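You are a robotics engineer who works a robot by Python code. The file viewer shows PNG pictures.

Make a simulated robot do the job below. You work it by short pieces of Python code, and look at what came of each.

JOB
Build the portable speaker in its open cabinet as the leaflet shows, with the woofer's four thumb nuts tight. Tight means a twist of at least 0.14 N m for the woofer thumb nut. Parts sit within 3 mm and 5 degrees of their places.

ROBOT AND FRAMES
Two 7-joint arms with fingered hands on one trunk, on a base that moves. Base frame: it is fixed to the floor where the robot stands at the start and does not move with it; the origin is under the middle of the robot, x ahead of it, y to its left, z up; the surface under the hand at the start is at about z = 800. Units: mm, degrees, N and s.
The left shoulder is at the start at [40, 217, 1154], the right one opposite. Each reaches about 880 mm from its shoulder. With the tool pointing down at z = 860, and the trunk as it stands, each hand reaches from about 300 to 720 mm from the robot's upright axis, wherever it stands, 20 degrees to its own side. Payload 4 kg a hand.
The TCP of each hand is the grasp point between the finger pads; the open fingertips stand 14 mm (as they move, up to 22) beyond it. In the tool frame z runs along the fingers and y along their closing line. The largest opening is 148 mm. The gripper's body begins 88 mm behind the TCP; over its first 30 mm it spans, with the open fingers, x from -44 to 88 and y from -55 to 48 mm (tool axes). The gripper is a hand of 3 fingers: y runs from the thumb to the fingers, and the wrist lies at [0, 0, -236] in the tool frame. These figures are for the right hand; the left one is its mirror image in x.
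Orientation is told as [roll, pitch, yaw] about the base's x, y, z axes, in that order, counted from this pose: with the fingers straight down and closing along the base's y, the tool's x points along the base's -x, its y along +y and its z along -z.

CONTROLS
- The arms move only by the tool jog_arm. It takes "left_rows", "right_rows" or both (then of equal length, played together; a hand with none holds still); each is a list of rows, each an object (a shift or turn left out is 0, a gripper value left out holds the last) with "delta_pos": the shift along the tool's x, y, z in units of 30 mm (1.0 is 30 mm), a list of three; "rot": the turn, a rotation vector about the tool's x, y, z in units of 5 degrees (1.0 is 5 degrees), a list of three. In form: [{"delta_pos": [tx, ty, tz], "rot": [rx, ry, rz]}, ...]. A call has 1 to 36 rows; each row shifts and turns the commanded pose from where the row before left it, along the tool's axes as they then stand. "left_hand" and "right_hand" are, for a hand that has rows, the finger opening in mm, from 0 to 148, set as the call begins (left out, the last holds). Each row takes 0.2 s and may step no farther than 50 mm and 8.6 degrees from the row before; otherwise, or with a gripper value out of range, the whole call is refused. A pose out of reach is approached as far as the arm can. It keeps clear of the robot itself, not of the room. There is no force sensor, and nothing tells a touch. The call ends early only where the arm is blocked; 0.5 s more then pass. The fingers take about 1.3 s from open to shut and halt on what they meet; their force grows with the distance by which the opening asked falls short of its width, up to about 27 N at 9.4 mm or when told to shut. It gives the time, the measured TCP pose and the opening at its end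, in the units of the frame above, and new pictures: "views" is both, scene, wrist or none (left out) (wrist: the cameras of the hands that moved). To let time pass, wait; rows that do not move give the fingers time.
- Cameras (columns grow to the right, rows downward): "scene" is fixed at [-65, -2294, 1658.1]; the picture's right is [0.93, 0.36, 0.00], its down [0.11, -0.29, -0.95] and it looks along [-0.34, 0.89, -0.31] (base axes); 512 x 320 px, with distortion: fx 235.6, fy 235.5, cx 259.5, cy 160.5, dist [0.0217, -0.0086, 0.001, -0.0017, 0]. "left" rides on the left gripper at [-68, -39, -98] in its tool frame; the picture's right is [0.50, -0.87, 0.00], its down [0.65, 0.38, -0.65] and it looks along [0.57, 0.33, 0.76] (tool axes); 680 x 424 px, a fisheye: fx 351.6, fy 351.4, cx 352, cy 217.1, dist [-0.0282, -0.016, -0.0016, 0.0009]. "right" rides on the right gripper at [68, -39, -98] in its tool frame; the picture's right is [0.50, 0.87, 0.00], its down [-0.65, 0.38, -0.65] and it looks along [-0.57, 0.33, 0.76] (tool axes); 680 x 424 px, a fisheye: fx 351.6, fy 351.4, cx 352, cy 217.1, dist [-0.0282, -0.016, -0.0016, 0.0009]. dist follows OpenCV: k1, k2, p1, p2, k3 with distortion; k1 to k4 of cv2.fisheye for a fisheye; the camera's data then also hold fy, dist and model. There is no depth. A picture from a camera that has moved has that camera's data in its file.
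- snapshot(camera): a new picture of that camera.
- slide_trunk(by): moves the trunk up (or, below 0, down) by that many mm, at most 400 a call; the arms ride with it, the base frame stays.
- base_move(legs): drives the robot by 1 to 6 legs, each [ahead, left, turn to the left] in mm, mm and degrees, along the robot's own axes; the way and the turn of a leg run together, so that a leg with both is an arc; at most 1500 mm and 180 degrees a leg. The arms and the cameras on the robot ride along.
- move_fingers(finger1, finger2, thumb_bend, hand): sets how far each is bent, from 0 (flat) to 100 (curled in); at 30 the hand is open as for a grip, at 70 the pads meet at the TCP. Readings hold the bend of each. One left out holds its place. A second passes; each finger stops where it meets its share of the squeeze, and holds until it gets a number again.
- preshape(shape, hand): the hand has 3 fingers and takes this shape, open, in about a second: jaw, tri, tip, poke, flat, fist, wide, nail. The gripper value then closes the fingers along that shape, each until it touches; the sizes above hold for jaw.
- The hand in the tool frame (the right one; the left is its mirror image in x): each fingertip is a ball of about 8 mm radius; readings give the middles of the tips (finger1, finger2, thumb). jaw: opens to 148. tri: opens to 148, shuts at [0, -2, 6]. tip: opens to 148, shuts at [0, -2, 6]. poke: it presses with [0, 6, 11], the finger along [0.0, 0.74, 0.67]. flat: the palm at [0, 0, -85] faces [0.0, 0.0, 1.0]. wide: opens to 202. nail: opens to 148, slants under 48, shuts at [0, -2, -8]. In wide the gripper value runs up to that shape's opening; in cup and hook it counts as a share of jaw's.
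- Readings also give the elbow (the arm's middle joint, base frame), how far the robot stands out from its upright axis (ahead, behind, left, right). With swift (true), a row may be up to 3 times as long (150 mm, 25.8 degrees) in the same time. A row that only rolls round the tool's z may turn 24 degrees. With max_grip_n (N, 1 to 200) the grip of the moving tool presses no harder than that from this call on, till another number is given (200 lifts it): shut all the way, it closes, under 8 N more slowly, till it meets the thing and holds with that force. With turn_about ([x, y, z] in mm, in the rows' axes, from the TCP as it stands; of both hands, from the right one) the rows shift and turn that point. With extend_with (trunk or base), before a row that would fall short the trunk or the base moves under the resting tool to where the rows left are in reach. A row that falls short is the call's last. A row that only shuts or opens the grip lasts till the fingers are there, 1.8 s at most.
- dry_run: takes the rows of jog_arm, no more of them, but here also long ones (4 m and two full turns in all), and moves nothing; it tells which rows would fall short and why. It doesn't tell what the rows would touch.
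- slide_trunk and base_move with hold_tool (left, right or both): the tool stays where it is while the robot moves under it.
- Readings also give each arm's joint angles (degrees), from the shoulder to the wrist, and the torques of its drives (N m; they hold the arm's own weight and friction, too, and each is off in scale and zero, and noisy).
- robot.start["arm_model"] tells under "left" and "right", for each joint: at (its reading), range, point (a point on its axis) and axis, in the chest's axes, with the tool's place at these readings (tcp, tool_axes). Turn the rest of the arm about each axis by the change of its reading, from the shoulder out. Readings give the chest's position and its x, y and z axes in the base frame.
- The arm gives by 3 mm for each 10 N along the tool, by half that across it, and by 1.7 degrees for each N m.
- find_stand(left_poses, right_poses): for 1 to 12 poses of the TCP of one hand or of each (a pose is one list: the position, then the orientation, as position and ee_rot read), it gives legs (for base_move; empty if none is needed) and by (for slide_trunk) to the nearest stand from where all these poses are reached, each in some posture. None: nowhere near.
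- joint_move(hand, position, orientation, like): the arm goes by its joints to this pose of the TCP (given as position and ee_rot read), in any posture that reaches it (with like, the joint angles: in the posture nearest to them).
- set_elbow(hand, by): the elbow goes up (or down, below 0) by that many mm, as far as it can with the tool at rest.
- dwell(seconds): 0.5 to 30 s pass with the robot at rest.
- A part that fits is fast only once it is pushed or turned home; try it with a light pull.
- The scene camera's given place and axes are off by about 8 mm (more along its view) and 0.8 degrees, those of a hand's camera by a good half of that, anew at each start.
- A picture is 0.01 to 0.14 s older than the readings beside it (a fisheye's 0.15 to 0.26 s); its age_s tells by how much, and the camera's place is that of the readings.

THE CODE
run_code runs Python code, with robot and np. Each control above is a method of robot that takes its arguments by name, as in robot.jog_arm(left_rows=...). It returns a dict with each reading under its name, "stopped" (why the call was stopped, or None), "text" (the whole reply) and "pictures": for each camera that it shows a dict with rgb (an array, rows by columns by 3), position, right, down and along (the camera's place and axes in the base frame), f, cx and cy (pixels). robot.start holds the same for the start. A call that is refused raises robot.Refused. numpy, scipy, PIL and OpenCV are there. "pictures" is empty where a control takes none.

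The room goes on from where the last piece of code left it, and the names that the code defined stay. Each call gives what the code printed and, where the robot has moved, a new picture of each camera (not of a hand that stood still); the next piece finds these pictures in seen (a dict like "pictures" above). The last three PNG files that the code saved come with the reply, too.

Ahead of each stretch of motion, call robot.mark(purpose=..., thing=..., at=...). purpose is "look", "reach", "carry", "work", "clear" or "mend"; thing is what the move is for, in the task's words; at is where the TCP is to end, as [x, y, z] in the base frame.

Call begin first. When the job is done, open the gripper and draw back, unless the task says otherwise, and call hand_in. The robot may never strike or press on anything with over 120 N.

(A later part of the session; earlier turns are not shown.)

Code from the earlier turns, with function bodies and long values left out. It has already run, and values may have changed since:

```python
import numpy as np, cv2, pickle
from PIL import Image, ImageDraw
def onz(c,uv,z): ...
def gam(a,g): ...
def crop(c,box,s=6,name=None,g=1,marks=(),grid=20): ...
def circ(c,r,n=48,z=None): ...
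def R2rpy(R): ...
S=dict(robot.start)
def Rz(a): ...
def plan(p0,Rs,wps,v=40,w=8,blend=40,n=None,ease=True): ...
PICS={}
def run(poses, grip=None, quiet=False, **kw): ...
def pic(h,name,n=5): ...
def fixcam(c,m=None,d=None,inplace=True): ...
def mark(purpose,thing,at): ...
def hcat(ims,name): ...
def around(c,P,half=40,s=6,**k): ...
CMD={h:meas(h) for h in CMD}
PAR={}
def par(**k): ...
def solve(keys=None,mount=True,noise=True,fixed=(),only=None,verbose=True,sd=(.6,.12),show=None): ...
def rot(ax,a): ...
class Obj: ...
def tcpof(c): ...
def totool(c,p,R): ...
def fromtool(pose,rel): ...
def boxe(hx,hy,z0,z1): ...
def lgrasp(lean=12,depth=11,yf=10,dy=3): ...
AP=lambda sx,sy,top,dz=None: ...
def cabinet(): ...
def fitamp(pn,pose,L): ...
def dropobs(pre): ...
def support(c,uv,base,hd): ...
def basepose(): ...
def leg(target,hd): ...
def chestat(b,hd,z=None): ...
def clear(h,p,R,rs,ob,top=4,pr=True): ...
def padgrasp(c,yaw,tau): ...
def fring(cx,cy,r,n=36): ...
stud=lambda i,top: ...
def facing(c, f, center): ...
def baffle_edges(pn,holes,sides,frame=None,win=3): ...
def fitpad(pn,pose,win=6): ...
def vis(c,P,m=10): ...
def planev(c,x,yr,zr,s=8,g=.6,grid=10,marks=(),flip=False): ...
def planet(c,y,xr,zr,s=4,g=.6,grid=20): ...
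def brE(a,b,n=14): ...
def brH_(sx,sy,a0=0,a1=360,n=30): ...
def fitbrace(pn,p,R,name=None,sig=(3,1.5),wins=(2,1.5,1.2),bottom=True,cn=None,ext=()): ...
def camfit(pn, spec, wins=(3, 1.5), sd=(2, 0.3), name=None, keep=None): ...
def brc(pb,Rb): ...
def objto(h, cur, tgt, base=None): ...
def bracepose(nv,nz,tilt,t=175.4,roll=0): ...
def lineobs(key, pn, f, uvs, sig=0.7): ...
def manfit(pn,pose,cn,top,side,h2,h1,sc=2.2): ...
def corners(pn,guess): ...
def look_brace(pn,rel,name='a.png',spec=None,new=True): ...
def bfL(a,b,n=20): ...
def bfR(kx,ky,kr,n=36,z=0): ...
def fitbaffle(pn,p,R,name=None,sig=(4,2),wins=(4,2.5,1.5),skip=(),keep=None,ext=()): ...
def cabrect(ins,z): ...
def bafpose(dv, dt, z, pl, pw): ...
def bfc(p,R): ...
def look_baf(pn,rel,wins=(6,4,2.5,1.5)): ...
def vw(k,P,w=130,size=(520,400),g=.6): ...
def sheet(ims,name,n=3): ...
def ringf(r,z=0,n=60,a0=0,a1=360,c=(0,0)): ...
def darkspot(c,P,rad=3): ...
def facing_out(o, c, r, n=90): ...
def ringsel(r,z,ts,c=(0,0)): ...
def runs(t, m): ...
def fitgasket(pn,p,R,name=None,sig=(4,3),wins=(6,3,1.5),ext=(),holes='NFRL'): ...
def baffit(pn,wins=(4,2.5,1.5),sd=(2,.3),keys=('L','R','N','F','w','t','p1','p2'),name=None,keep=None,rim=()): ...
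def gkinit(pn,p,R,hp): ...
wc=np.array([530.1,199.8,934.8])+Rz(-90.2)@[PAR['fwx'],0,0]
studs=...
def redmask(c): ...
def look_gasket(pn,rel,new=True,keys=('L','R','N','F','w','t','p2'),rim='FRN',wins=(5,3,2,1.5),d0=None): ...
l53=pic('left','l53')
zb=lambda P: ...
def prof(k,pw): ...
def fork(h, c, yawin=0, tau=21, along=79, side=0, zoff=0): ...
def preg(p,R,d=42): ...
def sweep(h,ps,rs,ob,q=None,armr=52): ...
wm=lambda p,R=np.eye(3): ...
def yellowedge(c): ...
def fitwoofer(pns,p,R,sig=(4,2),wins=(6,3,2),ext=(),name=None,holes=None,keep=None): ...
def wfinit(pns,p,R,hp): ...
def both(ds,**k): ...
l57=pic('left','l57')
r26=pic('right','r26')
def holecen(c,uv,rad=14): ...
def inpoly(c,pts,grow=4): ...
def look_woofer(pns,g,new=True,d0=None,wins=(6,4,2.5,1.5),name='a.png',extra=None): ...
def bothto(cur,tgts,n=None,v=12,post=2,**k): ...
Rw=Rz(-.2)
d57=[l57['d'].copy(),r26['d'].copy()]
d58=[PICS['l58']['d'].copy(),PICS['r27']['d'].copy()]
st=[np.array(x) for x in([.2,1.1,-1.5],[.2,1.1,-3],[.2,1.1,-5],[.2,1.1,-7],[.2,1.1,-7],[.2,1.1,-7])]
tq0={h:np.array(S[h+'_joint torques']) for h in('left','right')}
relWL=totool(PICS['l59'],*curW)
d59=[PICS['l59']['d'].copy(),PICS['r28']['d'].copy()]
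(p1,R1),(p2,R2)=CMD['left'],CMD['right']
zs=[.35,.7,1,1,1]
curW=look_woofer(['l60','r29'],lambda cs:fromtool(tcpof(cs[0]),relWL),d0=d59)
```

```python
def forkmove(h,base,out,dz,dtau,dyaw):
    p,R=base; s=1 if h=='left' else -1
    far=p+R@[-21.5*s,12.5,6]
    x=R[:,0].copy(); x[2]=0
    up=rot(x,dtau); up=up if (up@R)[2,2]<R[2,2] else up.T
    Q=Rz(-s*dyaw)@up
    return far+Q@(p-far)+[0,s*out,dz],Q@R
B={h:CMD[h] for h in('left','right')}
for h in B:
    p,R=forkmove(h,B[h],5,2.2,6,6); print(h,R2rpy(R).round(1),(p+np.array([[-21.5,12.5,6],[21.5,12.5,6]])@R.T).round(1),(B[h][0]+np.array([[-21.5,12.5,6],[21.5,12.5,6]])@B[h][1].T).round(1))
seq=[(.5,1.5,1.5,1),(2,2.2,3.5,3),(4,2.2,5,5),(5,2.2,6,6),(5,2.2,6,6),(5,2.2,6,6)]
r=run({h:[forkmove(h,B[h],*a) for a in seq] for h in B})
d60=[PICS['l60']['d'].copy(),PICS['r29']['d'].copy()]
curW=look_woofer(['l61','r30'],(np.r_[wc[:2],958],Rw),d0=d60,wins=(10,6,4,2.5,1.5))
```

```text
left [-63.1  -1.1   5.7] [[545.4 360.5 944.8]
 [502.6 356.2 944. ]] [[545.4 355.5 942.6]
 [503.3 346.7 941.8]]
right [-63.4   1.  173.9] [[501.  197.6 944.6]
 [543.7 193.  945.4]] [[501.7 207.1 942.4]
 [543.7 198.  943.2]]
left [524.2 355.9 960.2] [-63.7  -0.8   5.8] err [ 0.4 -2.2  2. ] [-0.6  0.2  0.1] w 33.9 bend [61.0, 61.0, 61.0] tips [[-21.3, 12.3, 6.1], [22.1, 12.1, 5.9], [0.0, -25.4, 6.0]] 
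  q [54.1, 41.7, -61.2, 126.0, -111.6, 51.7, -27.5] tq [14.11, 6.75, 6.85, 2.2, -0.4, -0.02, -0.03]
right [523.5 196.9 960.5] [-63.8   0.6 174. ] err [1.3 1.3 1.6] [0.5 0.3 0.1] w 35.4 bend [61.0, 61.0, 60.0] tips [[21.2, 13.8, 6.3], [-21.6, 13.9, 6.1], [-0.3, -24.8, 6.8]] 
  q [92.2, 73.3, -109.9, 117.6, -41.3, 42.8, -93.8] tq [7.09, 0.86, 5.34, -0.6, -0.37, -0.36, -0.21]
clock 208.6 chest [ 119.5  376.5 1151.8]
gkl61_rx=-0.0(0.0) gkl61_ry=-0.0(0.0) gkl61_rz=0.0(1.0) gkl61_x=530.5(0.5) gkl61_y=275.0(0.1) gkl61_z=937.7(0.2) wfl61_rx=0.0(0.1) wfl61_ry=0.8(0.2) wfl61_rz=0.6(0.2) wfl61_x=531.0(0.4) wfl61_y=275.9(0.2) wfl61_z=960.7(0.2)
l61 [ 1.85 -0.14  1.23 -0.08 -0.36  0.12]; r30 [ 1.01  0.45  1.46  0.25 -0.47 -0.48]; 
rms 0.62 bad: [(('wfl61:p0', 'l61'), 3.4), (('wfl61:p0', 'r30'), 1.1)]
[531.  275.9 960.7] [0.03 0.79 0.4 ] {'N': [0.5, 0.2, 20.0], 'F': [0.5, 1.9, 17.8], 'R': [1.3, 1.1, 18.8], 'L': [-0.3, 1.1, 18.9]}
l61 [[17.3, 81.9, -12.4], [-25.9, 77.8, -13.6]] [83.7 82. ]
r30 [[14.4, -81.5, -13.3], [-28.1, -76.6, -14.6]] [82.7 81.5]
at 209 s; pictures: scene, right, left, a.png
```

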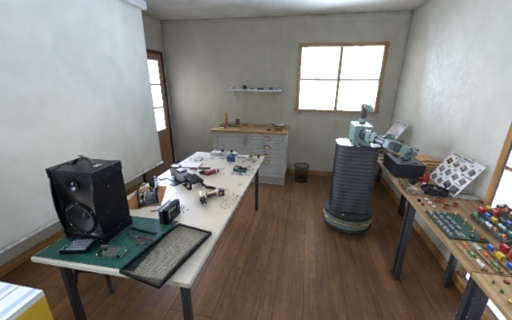

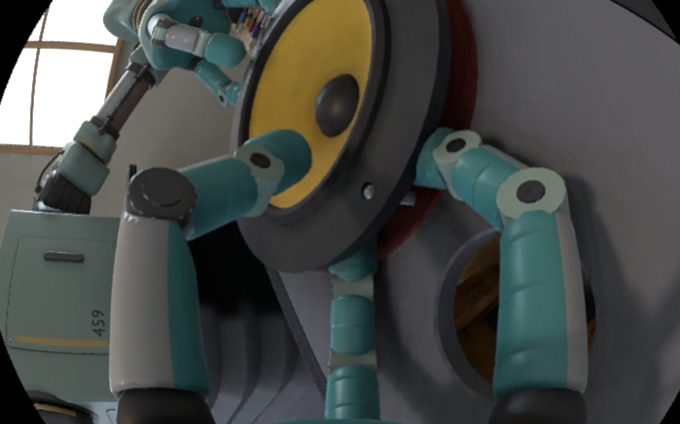

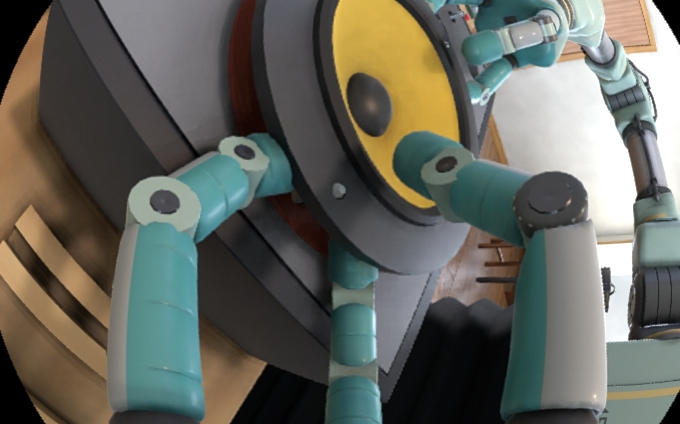

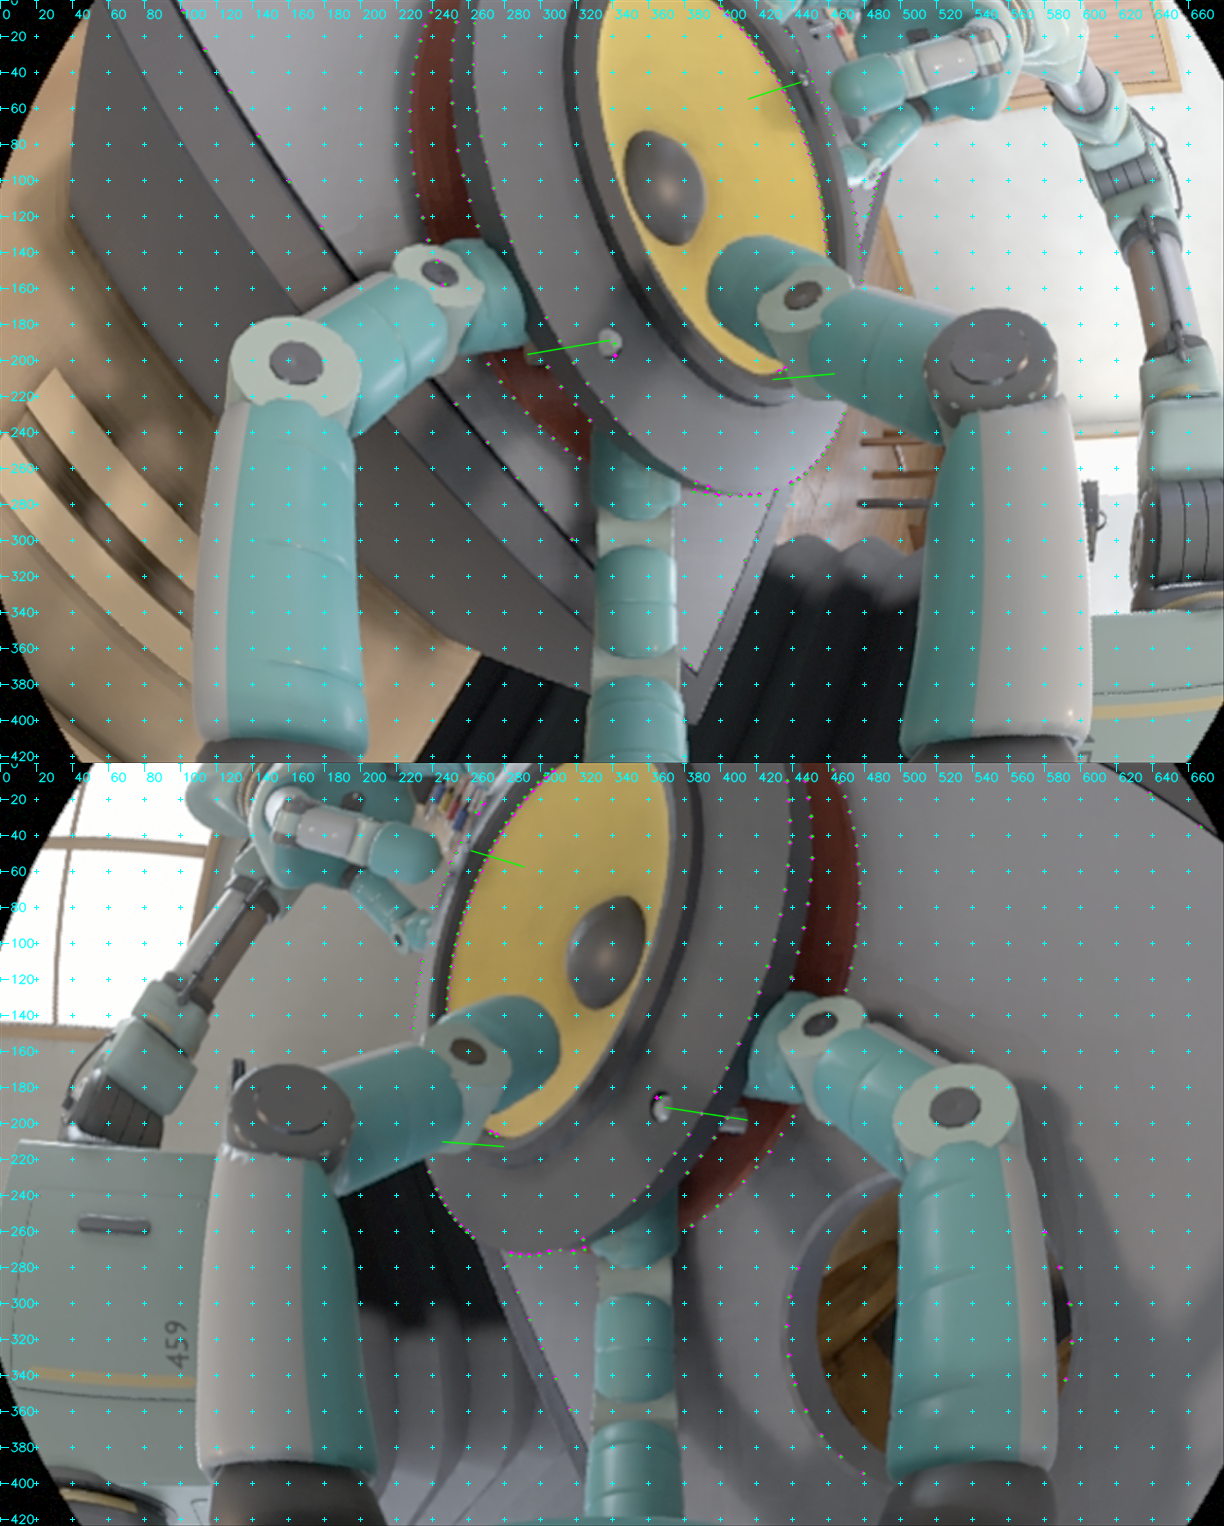

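```python
B={h:CMD[h] for h in('left','right')}
mark('clear','woofer',B['left'][0]+[0,34,0])
seq=[(3,.6),(6,.8),(8.5,.8),(10.5,.6),(12.5,.3),(14.5,0),(16.5,-.5),(18.5,-1),(21,-1),(25,0),(30,2),(34,5),(34,5),(34,5)]
r=run({h:[forkmove(h,B[h],a,z,0,0) for a,z in seq] for h in B})
d61=[PICS['l61']['d'].copy(),PICS['r30']['d'].copy()]
l62=pic('left','l62'); r31=pic('right','r31')
for c,d in((l62,d61[0]),(r31,d61[1])): c['d']=d; fixcam(c)
Image.fromarray(np.vstack([crop(c,(0,0,680,424),1.8,g=.6,grid=0,marks=[circ(np.r_[wc[:2],944.9],91.8),circ(np.r_[wc[:2],937.9],91.8)]) for c in(l62,r31)])).save('a.png')
```

```text
left [524.  393.5 963.9] [-63.   -1.1   5.9] err [0.2 1.5 0.7] [ 0.1 -0.   0.2] w 34.0 bend [61.0, 60.0, 61.0] tips [[-21.0, 11.9, 6.5], [22.2, 12.4, 5.8], [0.0, -25.4, 6.0]] 
  q [53.5, 47.6, -59.1, 126.5, -104.1, 51.8, -34.4] tq [13.86, 5.17, 7.23, 2.15, 0.13, -0.61, 0.15]
right [523.5 161.5 962.6] [-63.5   0.9 173.9] err [ 1.3 -0.1 -1.3] [0.1 0.1 0. ] w 35.2 bend [61.0, 61.0, 60.0] tips [[22.2, 11.6, 6.2], [-21.6, 13.9, 6.1], [-0.3, -24.8, 6.8]] 
  q [92.1, 77.1, -108.5, 114.1, -42.4, 50.9, -98.9] tq [6.54, -0.74, 6.86, 1.41, 0.38, -0.07, -0.02]
clock 212.6 chest [ 119.7  376.6 1151.8]
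at 213 s; pictures: scene, right, left, a.png
```

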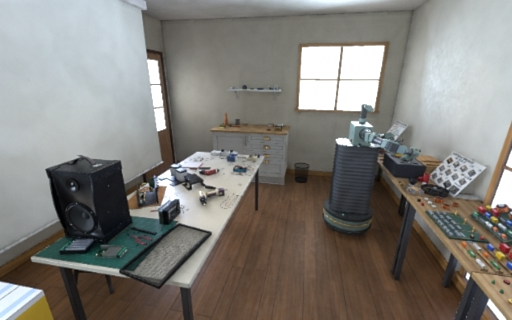

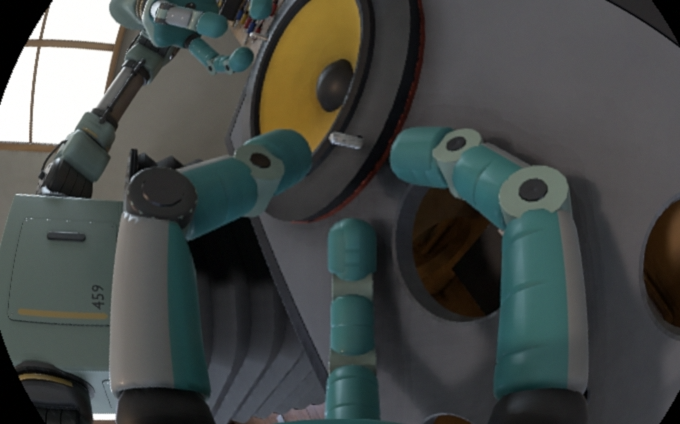

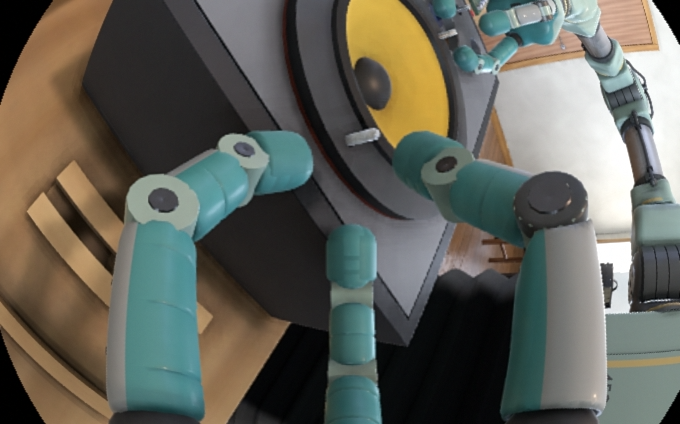

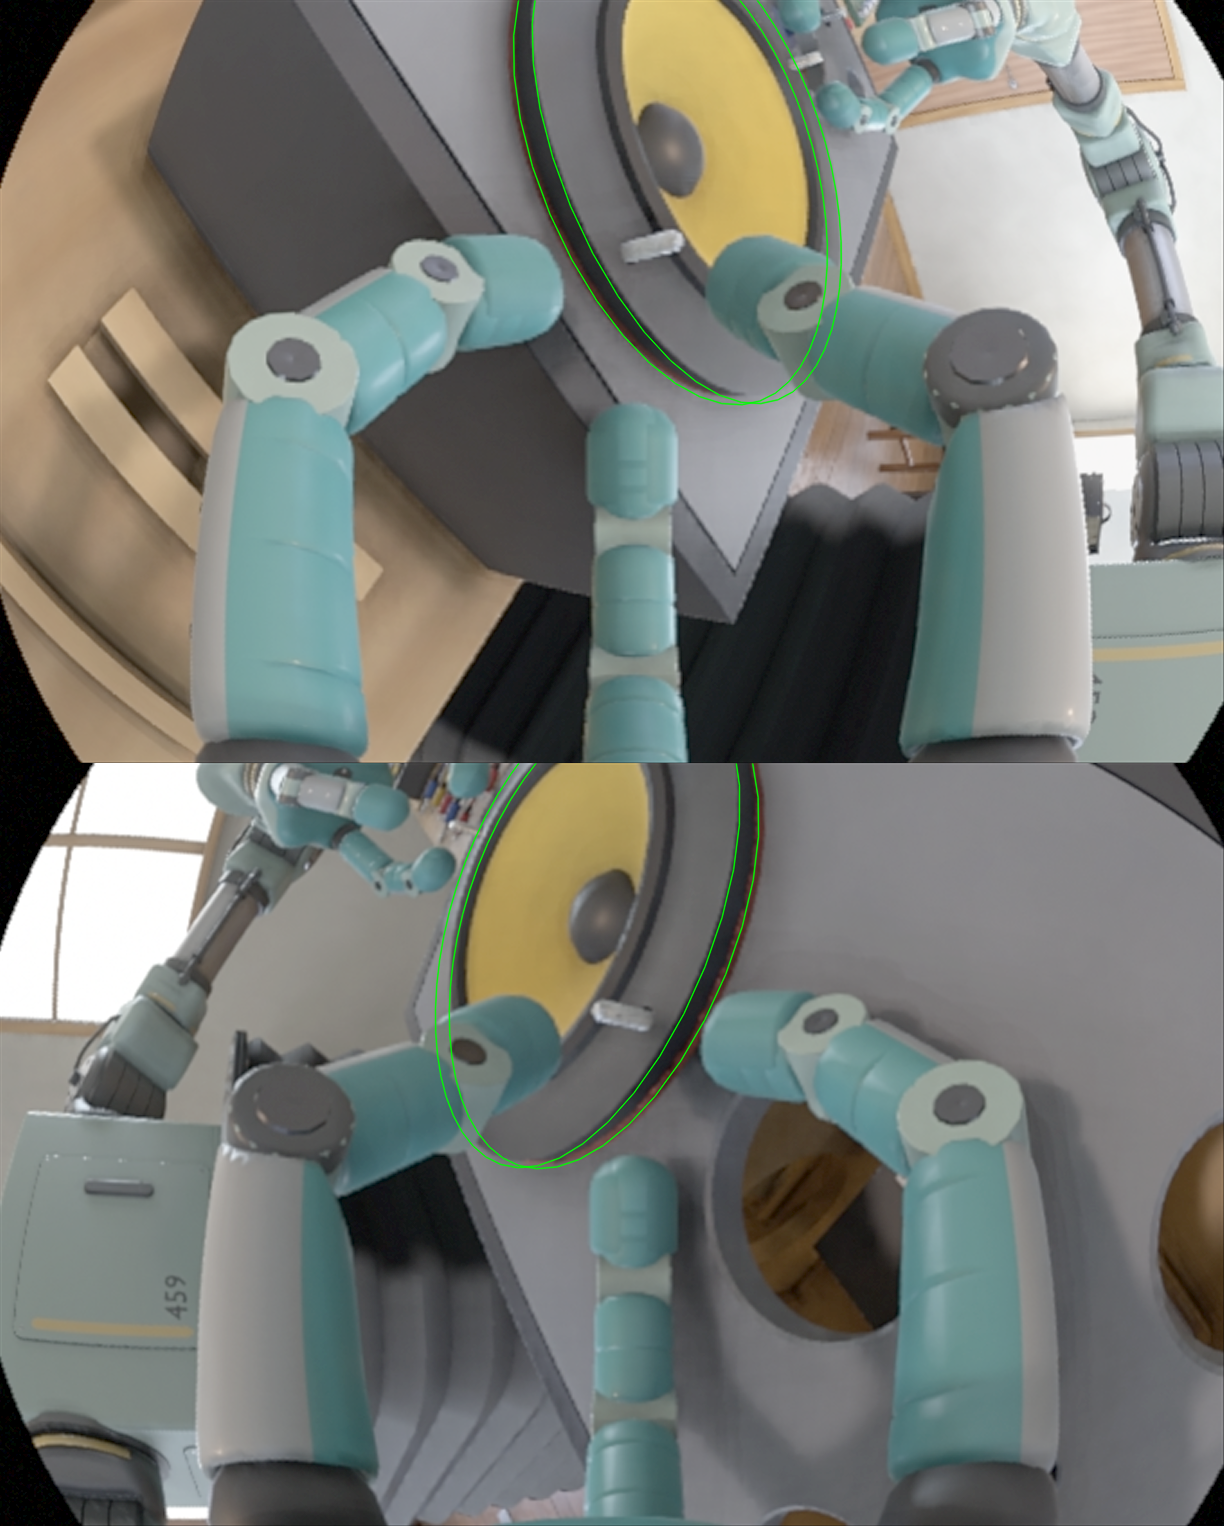

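```python
NUT=[np.array([415.2,-115,810]),np.array([414.4,-164.8,810]),np.array([416.3,-217.1,810]),np.array([690,157,810.])]
for P in NUT:
    L=sorted([(round(float(np.linalg.norm(c['position']-P))),k) for k,c in PICS.items() if c['hand']!='scene' and vis(c,P,8)])
    print(P,L[:9])
ims=[]
for P in NUT[:1]+NUT[3:]:
    L=sorted([(round(float(np.linalg.norm(c['position']-P))),k) for k,c in PICS.items() if c['hand']!='scene' and vis(c,P,8)])
    for d,k in L[:8]: ims.append(vw(k,P,24,(380,300)))
sheet(ims,'a.png',4)
sheet([vw('l62',np.r_[wc[:2],950]+[60,30,0],45,(760,420)),vw('r31',np.r_[wc[:2],950]+[0,-75,0],45,(760,420)),vw('l55',[807+50,405+45,972],45,(760,420)),vw('r24',[807-60,405-30,972],45,(760,420))],'b.png',2)
```

```text
[ 415.2 -115.   810. ] [(206, 'r16'), (209, 'r17'), (216, 'r12'), (216, 'r13'), (221, 'r18'), (255, 'r11'), (263, 'r15'), (318, 'r19'), (318, 'r20')]
[ 414.4 -164.8  810. ] [(236, 'r12'), (237, 'r13'), (272, 'r11'), (363, 'r22'), (373, 'r3'), (395, 'l7'), (428, 'r0'), (440, 'l6'), (460, 'l10')]
[ 416.3 -217.1  810. ] [(267, 'r12'), (267, 'r13'), (273, 'r18'), (299, 'r11'), (301, 'r15'), (369, 'r22'), (379, 'r3'), (428, 'l9'), (433, 'l8')]
[690. 157. 810.] [(242, 'l42'), (242, 'l43'), (245, 'l41'), (247, 'l45'), (254, 'l44'), (269, 'r31'), (273, 'r9'), (276, 'r8'), (280, 'l40')]
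at 213 s; pictures: a.png, b.png
```

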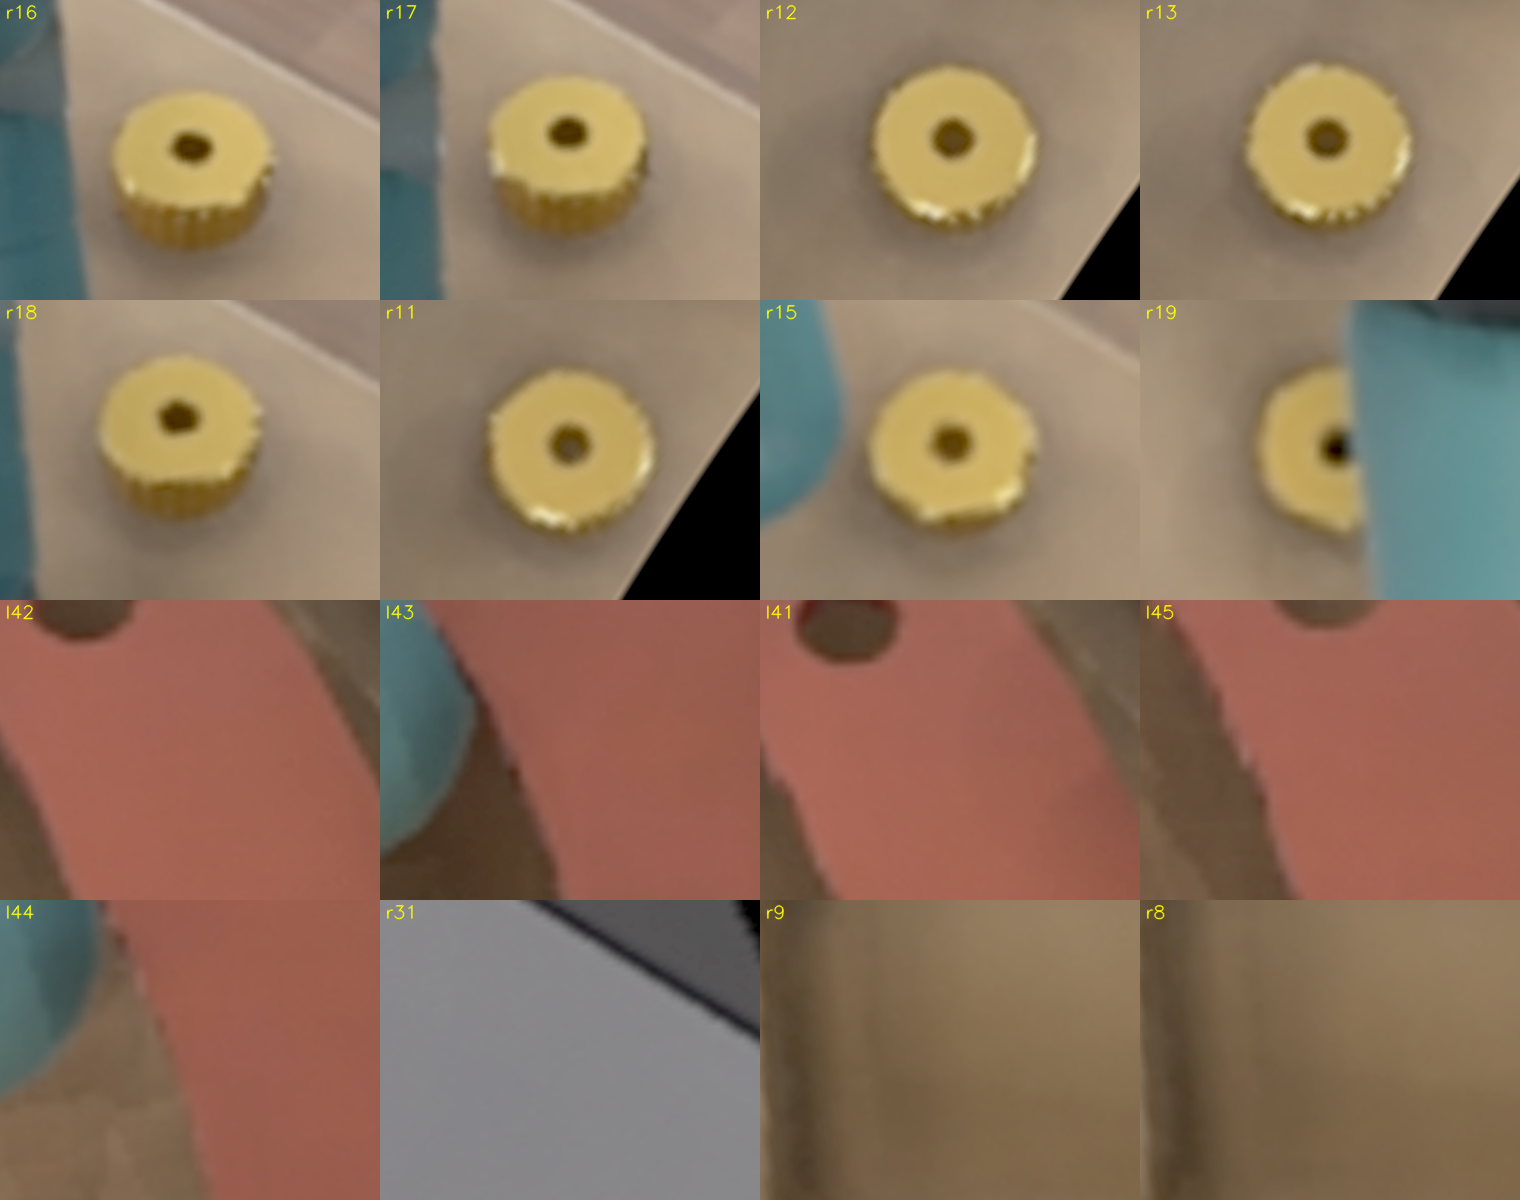

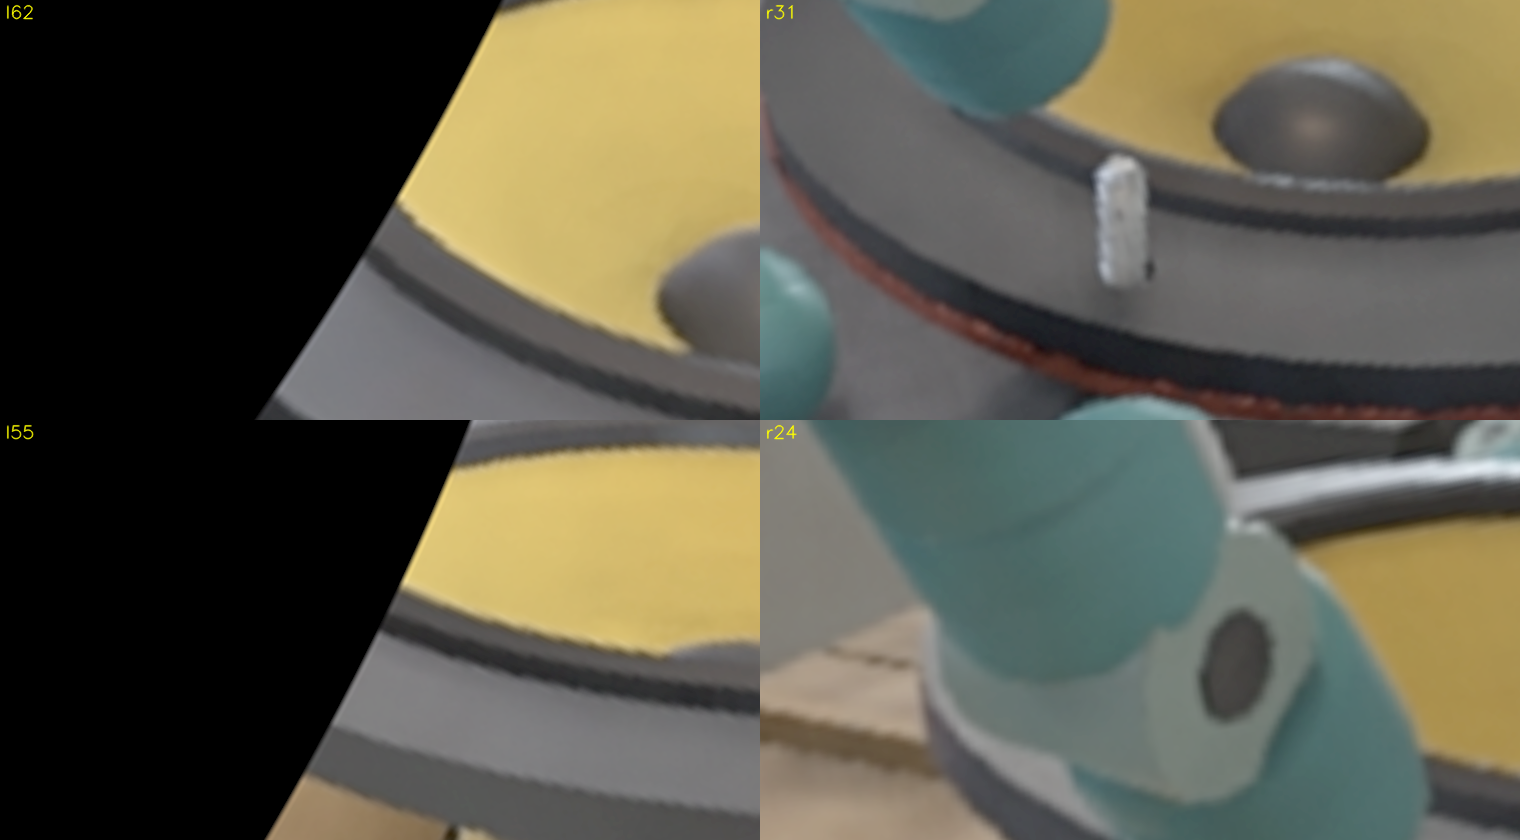

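```python
YEL=[.6,.5,-1.3]
par(nR=(10,1),nH=(9.5,2),nh=(2.5,.5))
def nutobs(o,pn,w=2.5,hole=True):
    c=PICS[pn]; t,m=facing_out(o,c,PAR['nR'],36)
    for i,a in enumerate(runs(t,m)): o.edge('b%d'%i,pn,ringsel('nR',lambda P:-P['nH'],a),win=w,ch=YEL,thr=3)
    for i,a in enumerate(runs(t,~m)): o.edge('t%d'%i,pn,ringsel('nR',0,a),win=w,ch=YEL,thr=3)
    if hole: o.edge('h',pn,ringsel('nh',0,np.arange(0,360,30)),win=min(w,2),ch=[1,1,0],thr=5)
N1=Obj('nut1',[415.2,-115,812],np.eye(3),(3,.01))
for w in(3,2,1.5):
    for pn in('r16','r17','r18','r12','r11','r15'): nutobs(N1,pn,w)
    solve(keys=lambda k:k[0].startswith('nut1:'),mount=False,noise=True,only=lambda n:n.startswith('nut1_') or n in('nR','nH','nh'),verbose=w==1.5,show=lambda n:True)
L=[(round(float(np.linalg.norm(c['position']-NUT[3]))),k) for k,c in PICS.items() if c['hand']!='scene' and vis(c,NUT[3],3) and c['position'][2]-810>(935-810)*(690-c['position'][0])/40 and (c['position'][0]<700 or c['position'][2]-810>(901-810)*(c['position'][0]-690)/18 or c['position'][1]<50)]
print(L)
ims=[vw(k,NUT[3],70,(380,300)) for d,k in L[:7]]+[vw('l53',NUT[3],70,(380,300))]
sheet(ims,'a.png',4)
print(onz(l53,(545,10.5),812))
r31=PICS['r31']
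mk=[circ(np.r_[wc[:2],z],r) for z,r in((945.3,66),(948.3,66),(948.3,60))]
hcat([crop(l62,(270,0,430,210),4,g=.6,marks=mk),crop(r31,(270,0,430,210),4,g=.6,marks=mk)],'b.png')
```

```text
nH=8.4(0.3) nR=9.4(0.1) nh=2.4(0.1) nut1_rx=-0.0(0.0) nut1_ry=0.0(0.0) nut1_rz=-0.0(0.0) nut1_x=415.4(0.4) nut1_y=-114.7(0.4) nut1_z=812.0(0.8)
r11 [-0.02 -0.26  0.16 -0.03  0.01  0.01]; r12 [ 0.15  0.88 -0.37  0.09 -0.02 -0.02]; r15 [ 0.06 -0.53  0.15 -0.05 -0.    0.02]; r16 [-0.51 -0.44  0.4  -0.03  0.04  0.01]; r17 [ 0.27  0.67 -0.67  0.04 -0.05 -0.03]; r18 [ 0.03 -0.33  0.34 -0.03  0.01  0.02]; 
rms 0.27 bad: []
[(373, 'r3'), (325, 'r4'), (325, 'r5'), (367, 'l53')]
[690.71356083 157.31046841 812.        ]
at 213 s; pictures: a.png, b.png
```

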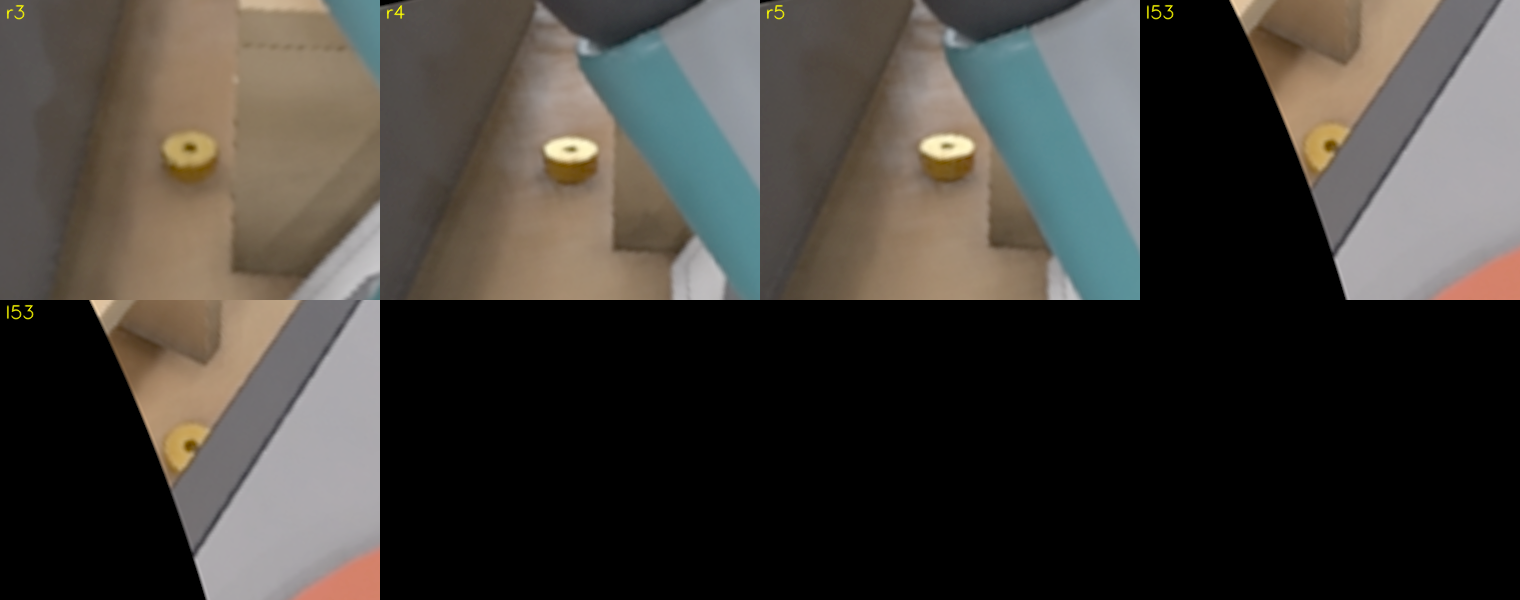

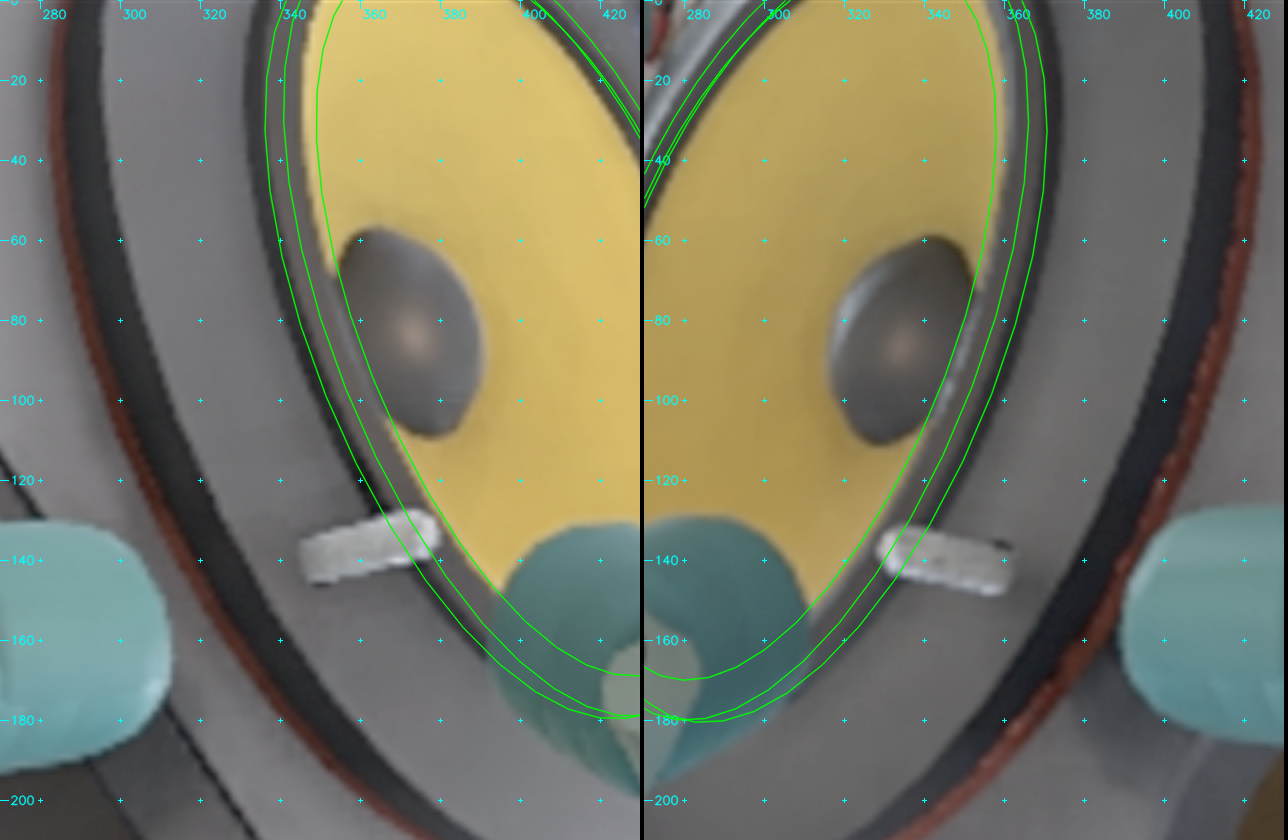

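```python
import time
for k,c in PICS.items():
    if 'tcp' in c and c['tcp'] is not None:
        print(k, np.round(c['position']), np.round(c['along'],2), end=' | ')
sheet([gam(PICS[k]['rgb'],.7) for k in ['l62','r31','r23','r1']],'a.png',2)
```

```text
r0 [ 293. -142. 1220.] [ 0.62  0.22 -0.76] | l0 [ 612.  167. 1208.] [-0.51  0.41 -0.76] | r1 [ 542. -143. 1101.] [ 0.91  0.   -0.42] | l1 [ 654.  462. 1209.] [-0.57  0.33 -0.76] | r2 [ 539. -148. 1102.] [ 0.91 -0.   -0.42] | r3 [ 710. -139. 1035.] [-0.32  0.57 -0.76] | tmp [ 790.  712. 1027.] [ 0.14 -0.57 -0.81] | r4 [ 712. -139.  942.] [-0.32  0.57 -0.76] | r5 [ 713. -139.  942.] [-0.32  0.57 -0.76] | r6 [ 465.  109. 1051.] [ 0.57  0.32 -0.76] | r7 [460. 106. 970.] [ 0.57  0.32 -0.75] | r8 [463. 107. 958.] [ 0.57  0.32 -0.76] | r9 [462. 108. 951.] [ 0.58  0.32 -0.75] | r10 [ 460.  106. 1073.] [ 0.57  0.32 -0.75] | r11 [ 380.  -45. 1052.] [ 0.66  0.03 -0.75] | r12 [ 380.  -46. 1011.] [ 0.65  0.03 -0.76] | r13 [ 380.  -47. 1012.] [ 0.65  0.03 -0.76] | r14 [ 453.   51. 1129.] [ 0.65  0.1  -0.76] | r15 [ 499.  -59. 1053.] [-0.2  -0.24 -0.95] | r16 [520. -34. 967.] [-0.2  -0.24 -0.95] | r17 [519. -30. 970.] [-0.2  -0.25 -0.95] | r18 [518. -38. 990.] [-0.2  -0.25 -0.95] | l2 [ 454.  193. 1148.] [ 0.34 -0.93 -0.13] | r19 [ 419.  -73. 1125.] [ 0.46  0.22 -0.86] | l3 [ 438.  110. 1083.] [ 0.39 -0.91 -0.14] | r20 [ 418.  -73. 1125.] [ 0.46  0.22 -0.86] | l4 [ 441.  112. 1081.] [ 0.39 -0.91 -0.15] | r21 [ 418.  -75. 1125.] [ 0.46  0.22 -0.86] | l5 [ 439.  109. 1081.] [ 0.39 -0.91 -0.15] | r22 [ 375. -151. 1171.] [ 0.46  0.22 -0.86] | l6 [ 550.  159. 1075.] [-0.36 -0.78 -0.51] | l7 [551. 162. 986.] [-0.36 -0.79 -0.5 ] | l8 [548. 162. 973.] [-0.35 -0.79 -0.5 ] | l9 [548. 161. 962.] [-0.35 -0.79 -0.5 ] | l10 [ 544.  197. 1062.] [-0.36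 -0.79 -0.5 ] | l11 [ 852.  714. 1066.] [-0.33 -0.57 -0.76] | l12 [ 790.  712. 1027.] [ 0.14 -0.57 -0.81] | l13 [866. 710. 940.] [ 0.14 -0.57 -0.81] | l14 [866. 713. 938.] [ 0.14 -0.57 -0.81] | l15 [862. 713. 963.] [ 0.14 -0.57 -0.81] | l16 [ 596.  256. 1012.] [-0.55 -0.12 -0.82] | l17 [596. 261. 959.] [-0.57 -0.13 -0.81] | l18 [595. 257. 951.] [-0.57 -0.13 -0.81] | l19 [595. 258. 948.] [-0.57 -0.13 -0.82] | l20 [ 597.  257. 1088.] [-0.57 -0.13 -0.82] | l21 [ 598.  412. 1049.] [-0.57  0.32 -0.76] | l22 [604. 412. 990.] [-0.56  0.33 -0.76] | l23 [ 605.  412. 1024.] [-0.56  0.33 -0.76] | l24 [ 590.  145. 1135.] [-0.55  0.3  -0.78] | l25 [ 591.  142. 1121.] [-0.54  0.31 -0.78] | l26 [ 594.  144. 1108.] [-0.57  0.32 -0.75] | l27 [ 599.  136. 1110.] [-0.6   0.37 -0.71] | l28 [ 600.  134. 1098.] [-0.58  0.39 -0.71] | l29 [ 599.  135. 1003.] [-0.58  0.39 -0.71] | l30 [600. 135. 990.] [-0.58  0.38 -0.72] | l31 [620. 673. 980.] [-0.33 -0.57 -0.76] | l32 [617. 671. 915.] [-0.33 -0.56 -0.76] | l33 [620. 672. 917.] [-0.32 -0.56 -0.76] | l34 [617. 675. 936.] [-0.33 -0.57 -0.76] | l35 [ 594.  158. 1066.] [-0.56  0.32 -0.76] | l36 [ 593.  157. 1041.] [-0.53  0.33 -0.78] | l37 [ 593.  158. 1033.] [-0.56  0.33 -0.76] | l38 [ 593.  157. 1028.] [-0.55  0.35 -0.76] | l39 [ 594.  157. 1024.] [-0.55  0.34 -0.76] | l40 [ 766.  260. 1059.] [-0.34 -0.57 -0.75] | l41 [ 761.  263. 1019.] [-0.33 -0.56 -0.76] | l42 [ 761.  264. 1014.] [-0.33 -0.56 -0.76] | l43 [ 761.  264. 1014.] [-0.33 -0.56 -0.76] | l44 [ 760.  265. 1029.] [-0.33 -0.56 -0.76] | l45 [ 765.  277. 1013.] [-0.33 -0.56 -0.76] | l46 [ 869.  246. 1049.] [-0.57 -0.33 -0.75] | l47 [ 871.  258. 1014.] [-0.56 -0.33 -0.76] | l48 [ 871.  257. 1032.] [-0.56 -0.33 -0.76] | l49 [ 589.  321. 1067.] [-0.53 -0.39 -0.76] | l50 [ 593.  318. 1062.] [-0.53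 -0.39 -0.75] | l51 [ 592.  318. 1054.] [-0.53 -0.39 -0.76] | l52 [ 593.  319. 1036.] [-0.53 -0.38 -0.76] | l53 [ 594.  318. 1125.] [-0.53 -0.38 -0.76] | r23 [ 416.   28. 1171.] [ 0.46  0.23 -0.86] | l54 [ 508.  693. 1123.] [-0.17 -0.63 -0.76] | l55 [ 840.  617. 1033.] [-0.43 -0.7  -0.57] | r24 [ 844.  191. 1037.] [-0.43  0.7  -0.57] | l56 [ 851.  572. 1053.] [-0.43 -0.7  -0.57] | r25 [ 853.  234. 1055.] [-0.44  0.7  -0.57] | l57 [ 575.  436. 1078.] [-0.43 -0.7  -0.57] | r26 [ 575.  103. 1079.] [-0.43  0.7  -0.57] | l58 [ 572.  439. 1040.] [-0.42 -0.7  -0.58] | r27 [ 571.  106. 1040.] [-0.42  0.7  -0.58] | l59 [ 572.  441. 1036.] [-0.42 -0.7  -0.58] | r28 [ 572.  108. 1035.] [-0.42  0.7  -0.58] | l60 [ 571.  441. 1029.] [-0.42 -0.7  -0.58] | r29 [ 572.  107. 1032.] [-0.42  0.7  -0.58] | l61 [ 581.  432. 1039.] [-0.49 -0.59 -0.64] | r30 [ 581.  117. 1040.] [-0.49  0.6  -0.63] | l62 [ 583.  468. 1043.] [-0.49 -0.58 -0.65] | r31 [ 581.   80. 1043.] [-0.49  0.6  -0.63] |
at 213 s; pictures: a.png
```

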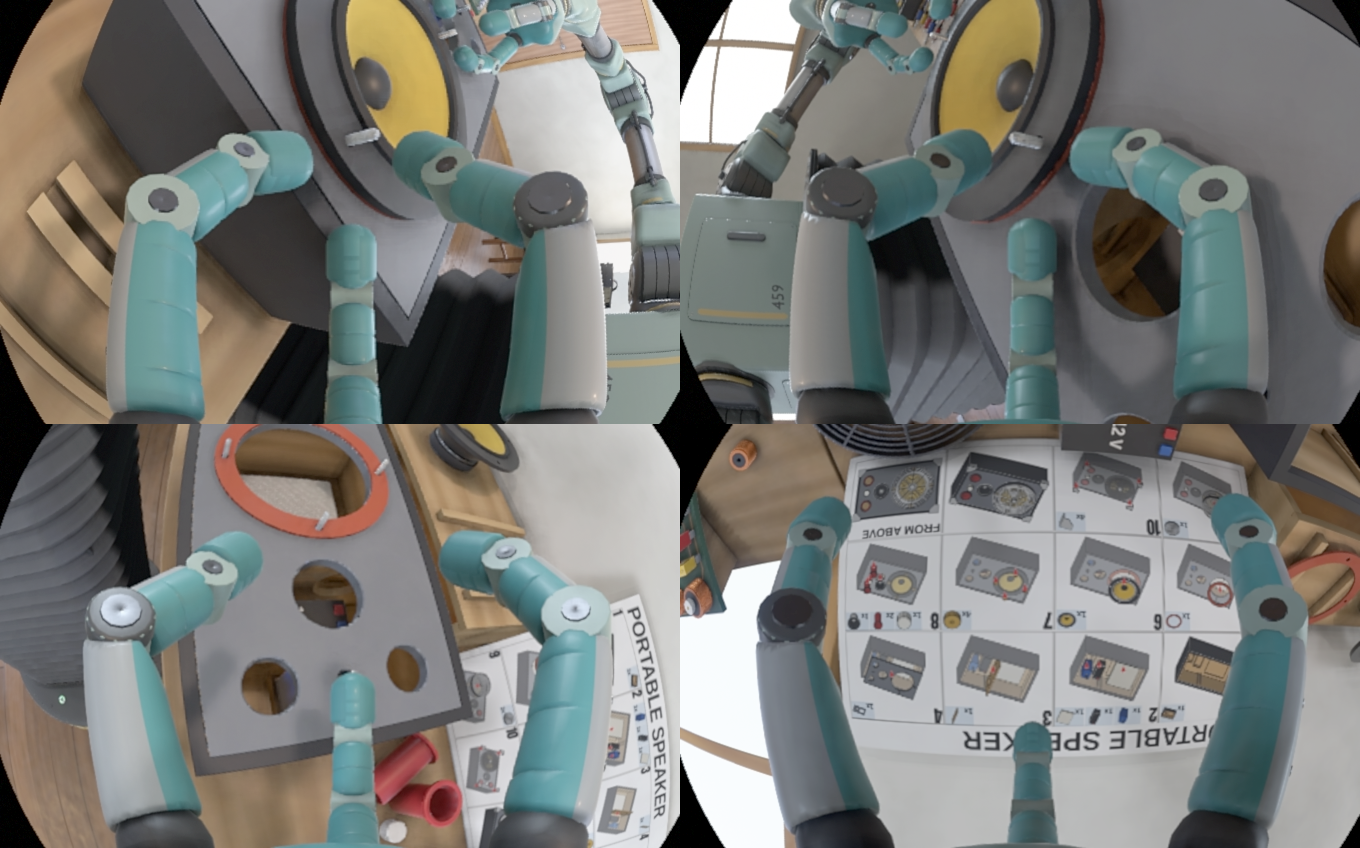

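```python
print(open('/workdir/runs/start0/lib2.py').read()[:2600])
c=PICS['r2']
im=crop(c,(150,15,590,215),3.2,g=.9,grid=0)
Image.fromarray(im[::-1,::-1]).save('a.png')
sheet([gam(PICS[k]['rgb'],.7) for k in ['r0','r11','r22','r15']],'b.png',2)
```

```text
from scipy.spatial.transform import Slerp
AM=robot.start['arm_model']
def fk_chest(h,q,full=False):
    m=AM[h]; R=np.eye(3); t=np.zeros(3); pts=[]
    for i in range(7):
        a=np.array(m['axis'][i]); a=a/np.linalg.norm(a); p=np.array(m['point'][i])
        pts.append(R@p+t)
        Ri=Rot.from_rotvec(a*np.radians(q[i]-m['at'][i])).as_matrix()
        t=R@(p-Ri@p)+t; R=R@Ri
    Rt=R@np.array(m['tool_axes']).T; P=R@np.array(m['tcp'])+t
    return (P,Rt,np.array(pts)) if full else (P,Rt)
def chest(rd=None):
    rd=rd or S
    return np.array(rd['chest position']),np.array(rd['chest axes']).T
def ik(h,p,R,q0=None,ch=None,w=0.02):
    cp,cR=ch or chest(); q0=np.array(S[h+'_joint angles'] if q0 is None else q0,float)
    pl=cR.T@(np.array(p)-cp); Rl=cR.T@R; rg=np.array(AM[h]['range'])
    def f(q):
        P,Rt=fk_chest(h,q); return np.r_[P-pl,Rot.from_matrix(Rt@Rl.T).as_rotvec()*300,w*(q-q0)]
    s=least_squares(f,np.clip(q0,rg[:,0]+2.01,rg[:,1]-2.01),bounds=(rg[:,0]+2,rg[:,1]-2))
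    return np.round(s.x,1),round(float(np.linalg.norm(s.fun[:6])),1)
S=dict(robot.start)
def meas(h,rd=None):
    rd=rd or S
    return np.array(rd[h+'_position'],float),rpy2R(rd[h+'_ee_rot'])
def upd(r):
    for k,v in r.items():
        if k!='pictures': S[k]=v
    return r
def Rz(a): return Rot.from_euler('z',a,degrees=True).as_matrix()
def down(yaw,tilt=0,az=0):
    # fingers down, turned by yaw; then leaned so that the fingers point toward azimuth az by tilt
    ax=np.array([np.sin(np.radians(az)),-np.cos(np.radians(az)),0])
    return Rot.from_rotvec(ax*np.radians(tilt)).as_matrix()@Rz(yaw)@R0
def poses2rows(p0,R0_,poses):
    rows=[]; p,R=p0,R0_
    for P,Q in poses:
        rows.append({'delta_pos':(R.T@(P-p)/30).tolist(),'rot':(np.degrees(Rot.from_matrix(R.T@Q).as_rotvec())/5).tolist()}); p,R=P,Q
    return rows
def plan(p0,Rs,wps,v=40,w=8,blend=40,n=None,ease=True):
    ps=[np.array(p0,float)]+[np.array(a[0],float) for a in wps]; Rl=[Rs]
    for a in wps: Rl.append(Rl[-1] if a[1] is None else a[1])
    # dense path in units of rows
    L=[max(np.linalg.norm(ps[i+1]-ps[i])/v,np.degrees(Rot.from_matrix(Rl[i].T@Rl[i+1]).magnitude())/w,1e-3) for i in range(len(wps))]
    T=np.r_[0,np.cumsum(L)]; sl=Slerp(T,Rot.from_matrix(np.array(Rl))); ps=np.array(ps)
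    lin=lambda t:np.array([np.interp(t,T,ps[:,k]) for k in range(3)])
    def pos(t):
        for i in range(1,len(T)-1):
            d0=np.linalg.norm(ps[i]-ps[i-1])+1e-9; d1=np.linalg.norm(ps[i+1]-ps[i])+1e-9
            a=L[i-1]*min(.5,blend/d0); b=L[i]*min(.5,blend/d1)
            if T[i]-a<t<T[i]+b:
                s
at 213 s; pictures: a.png, b.png
```

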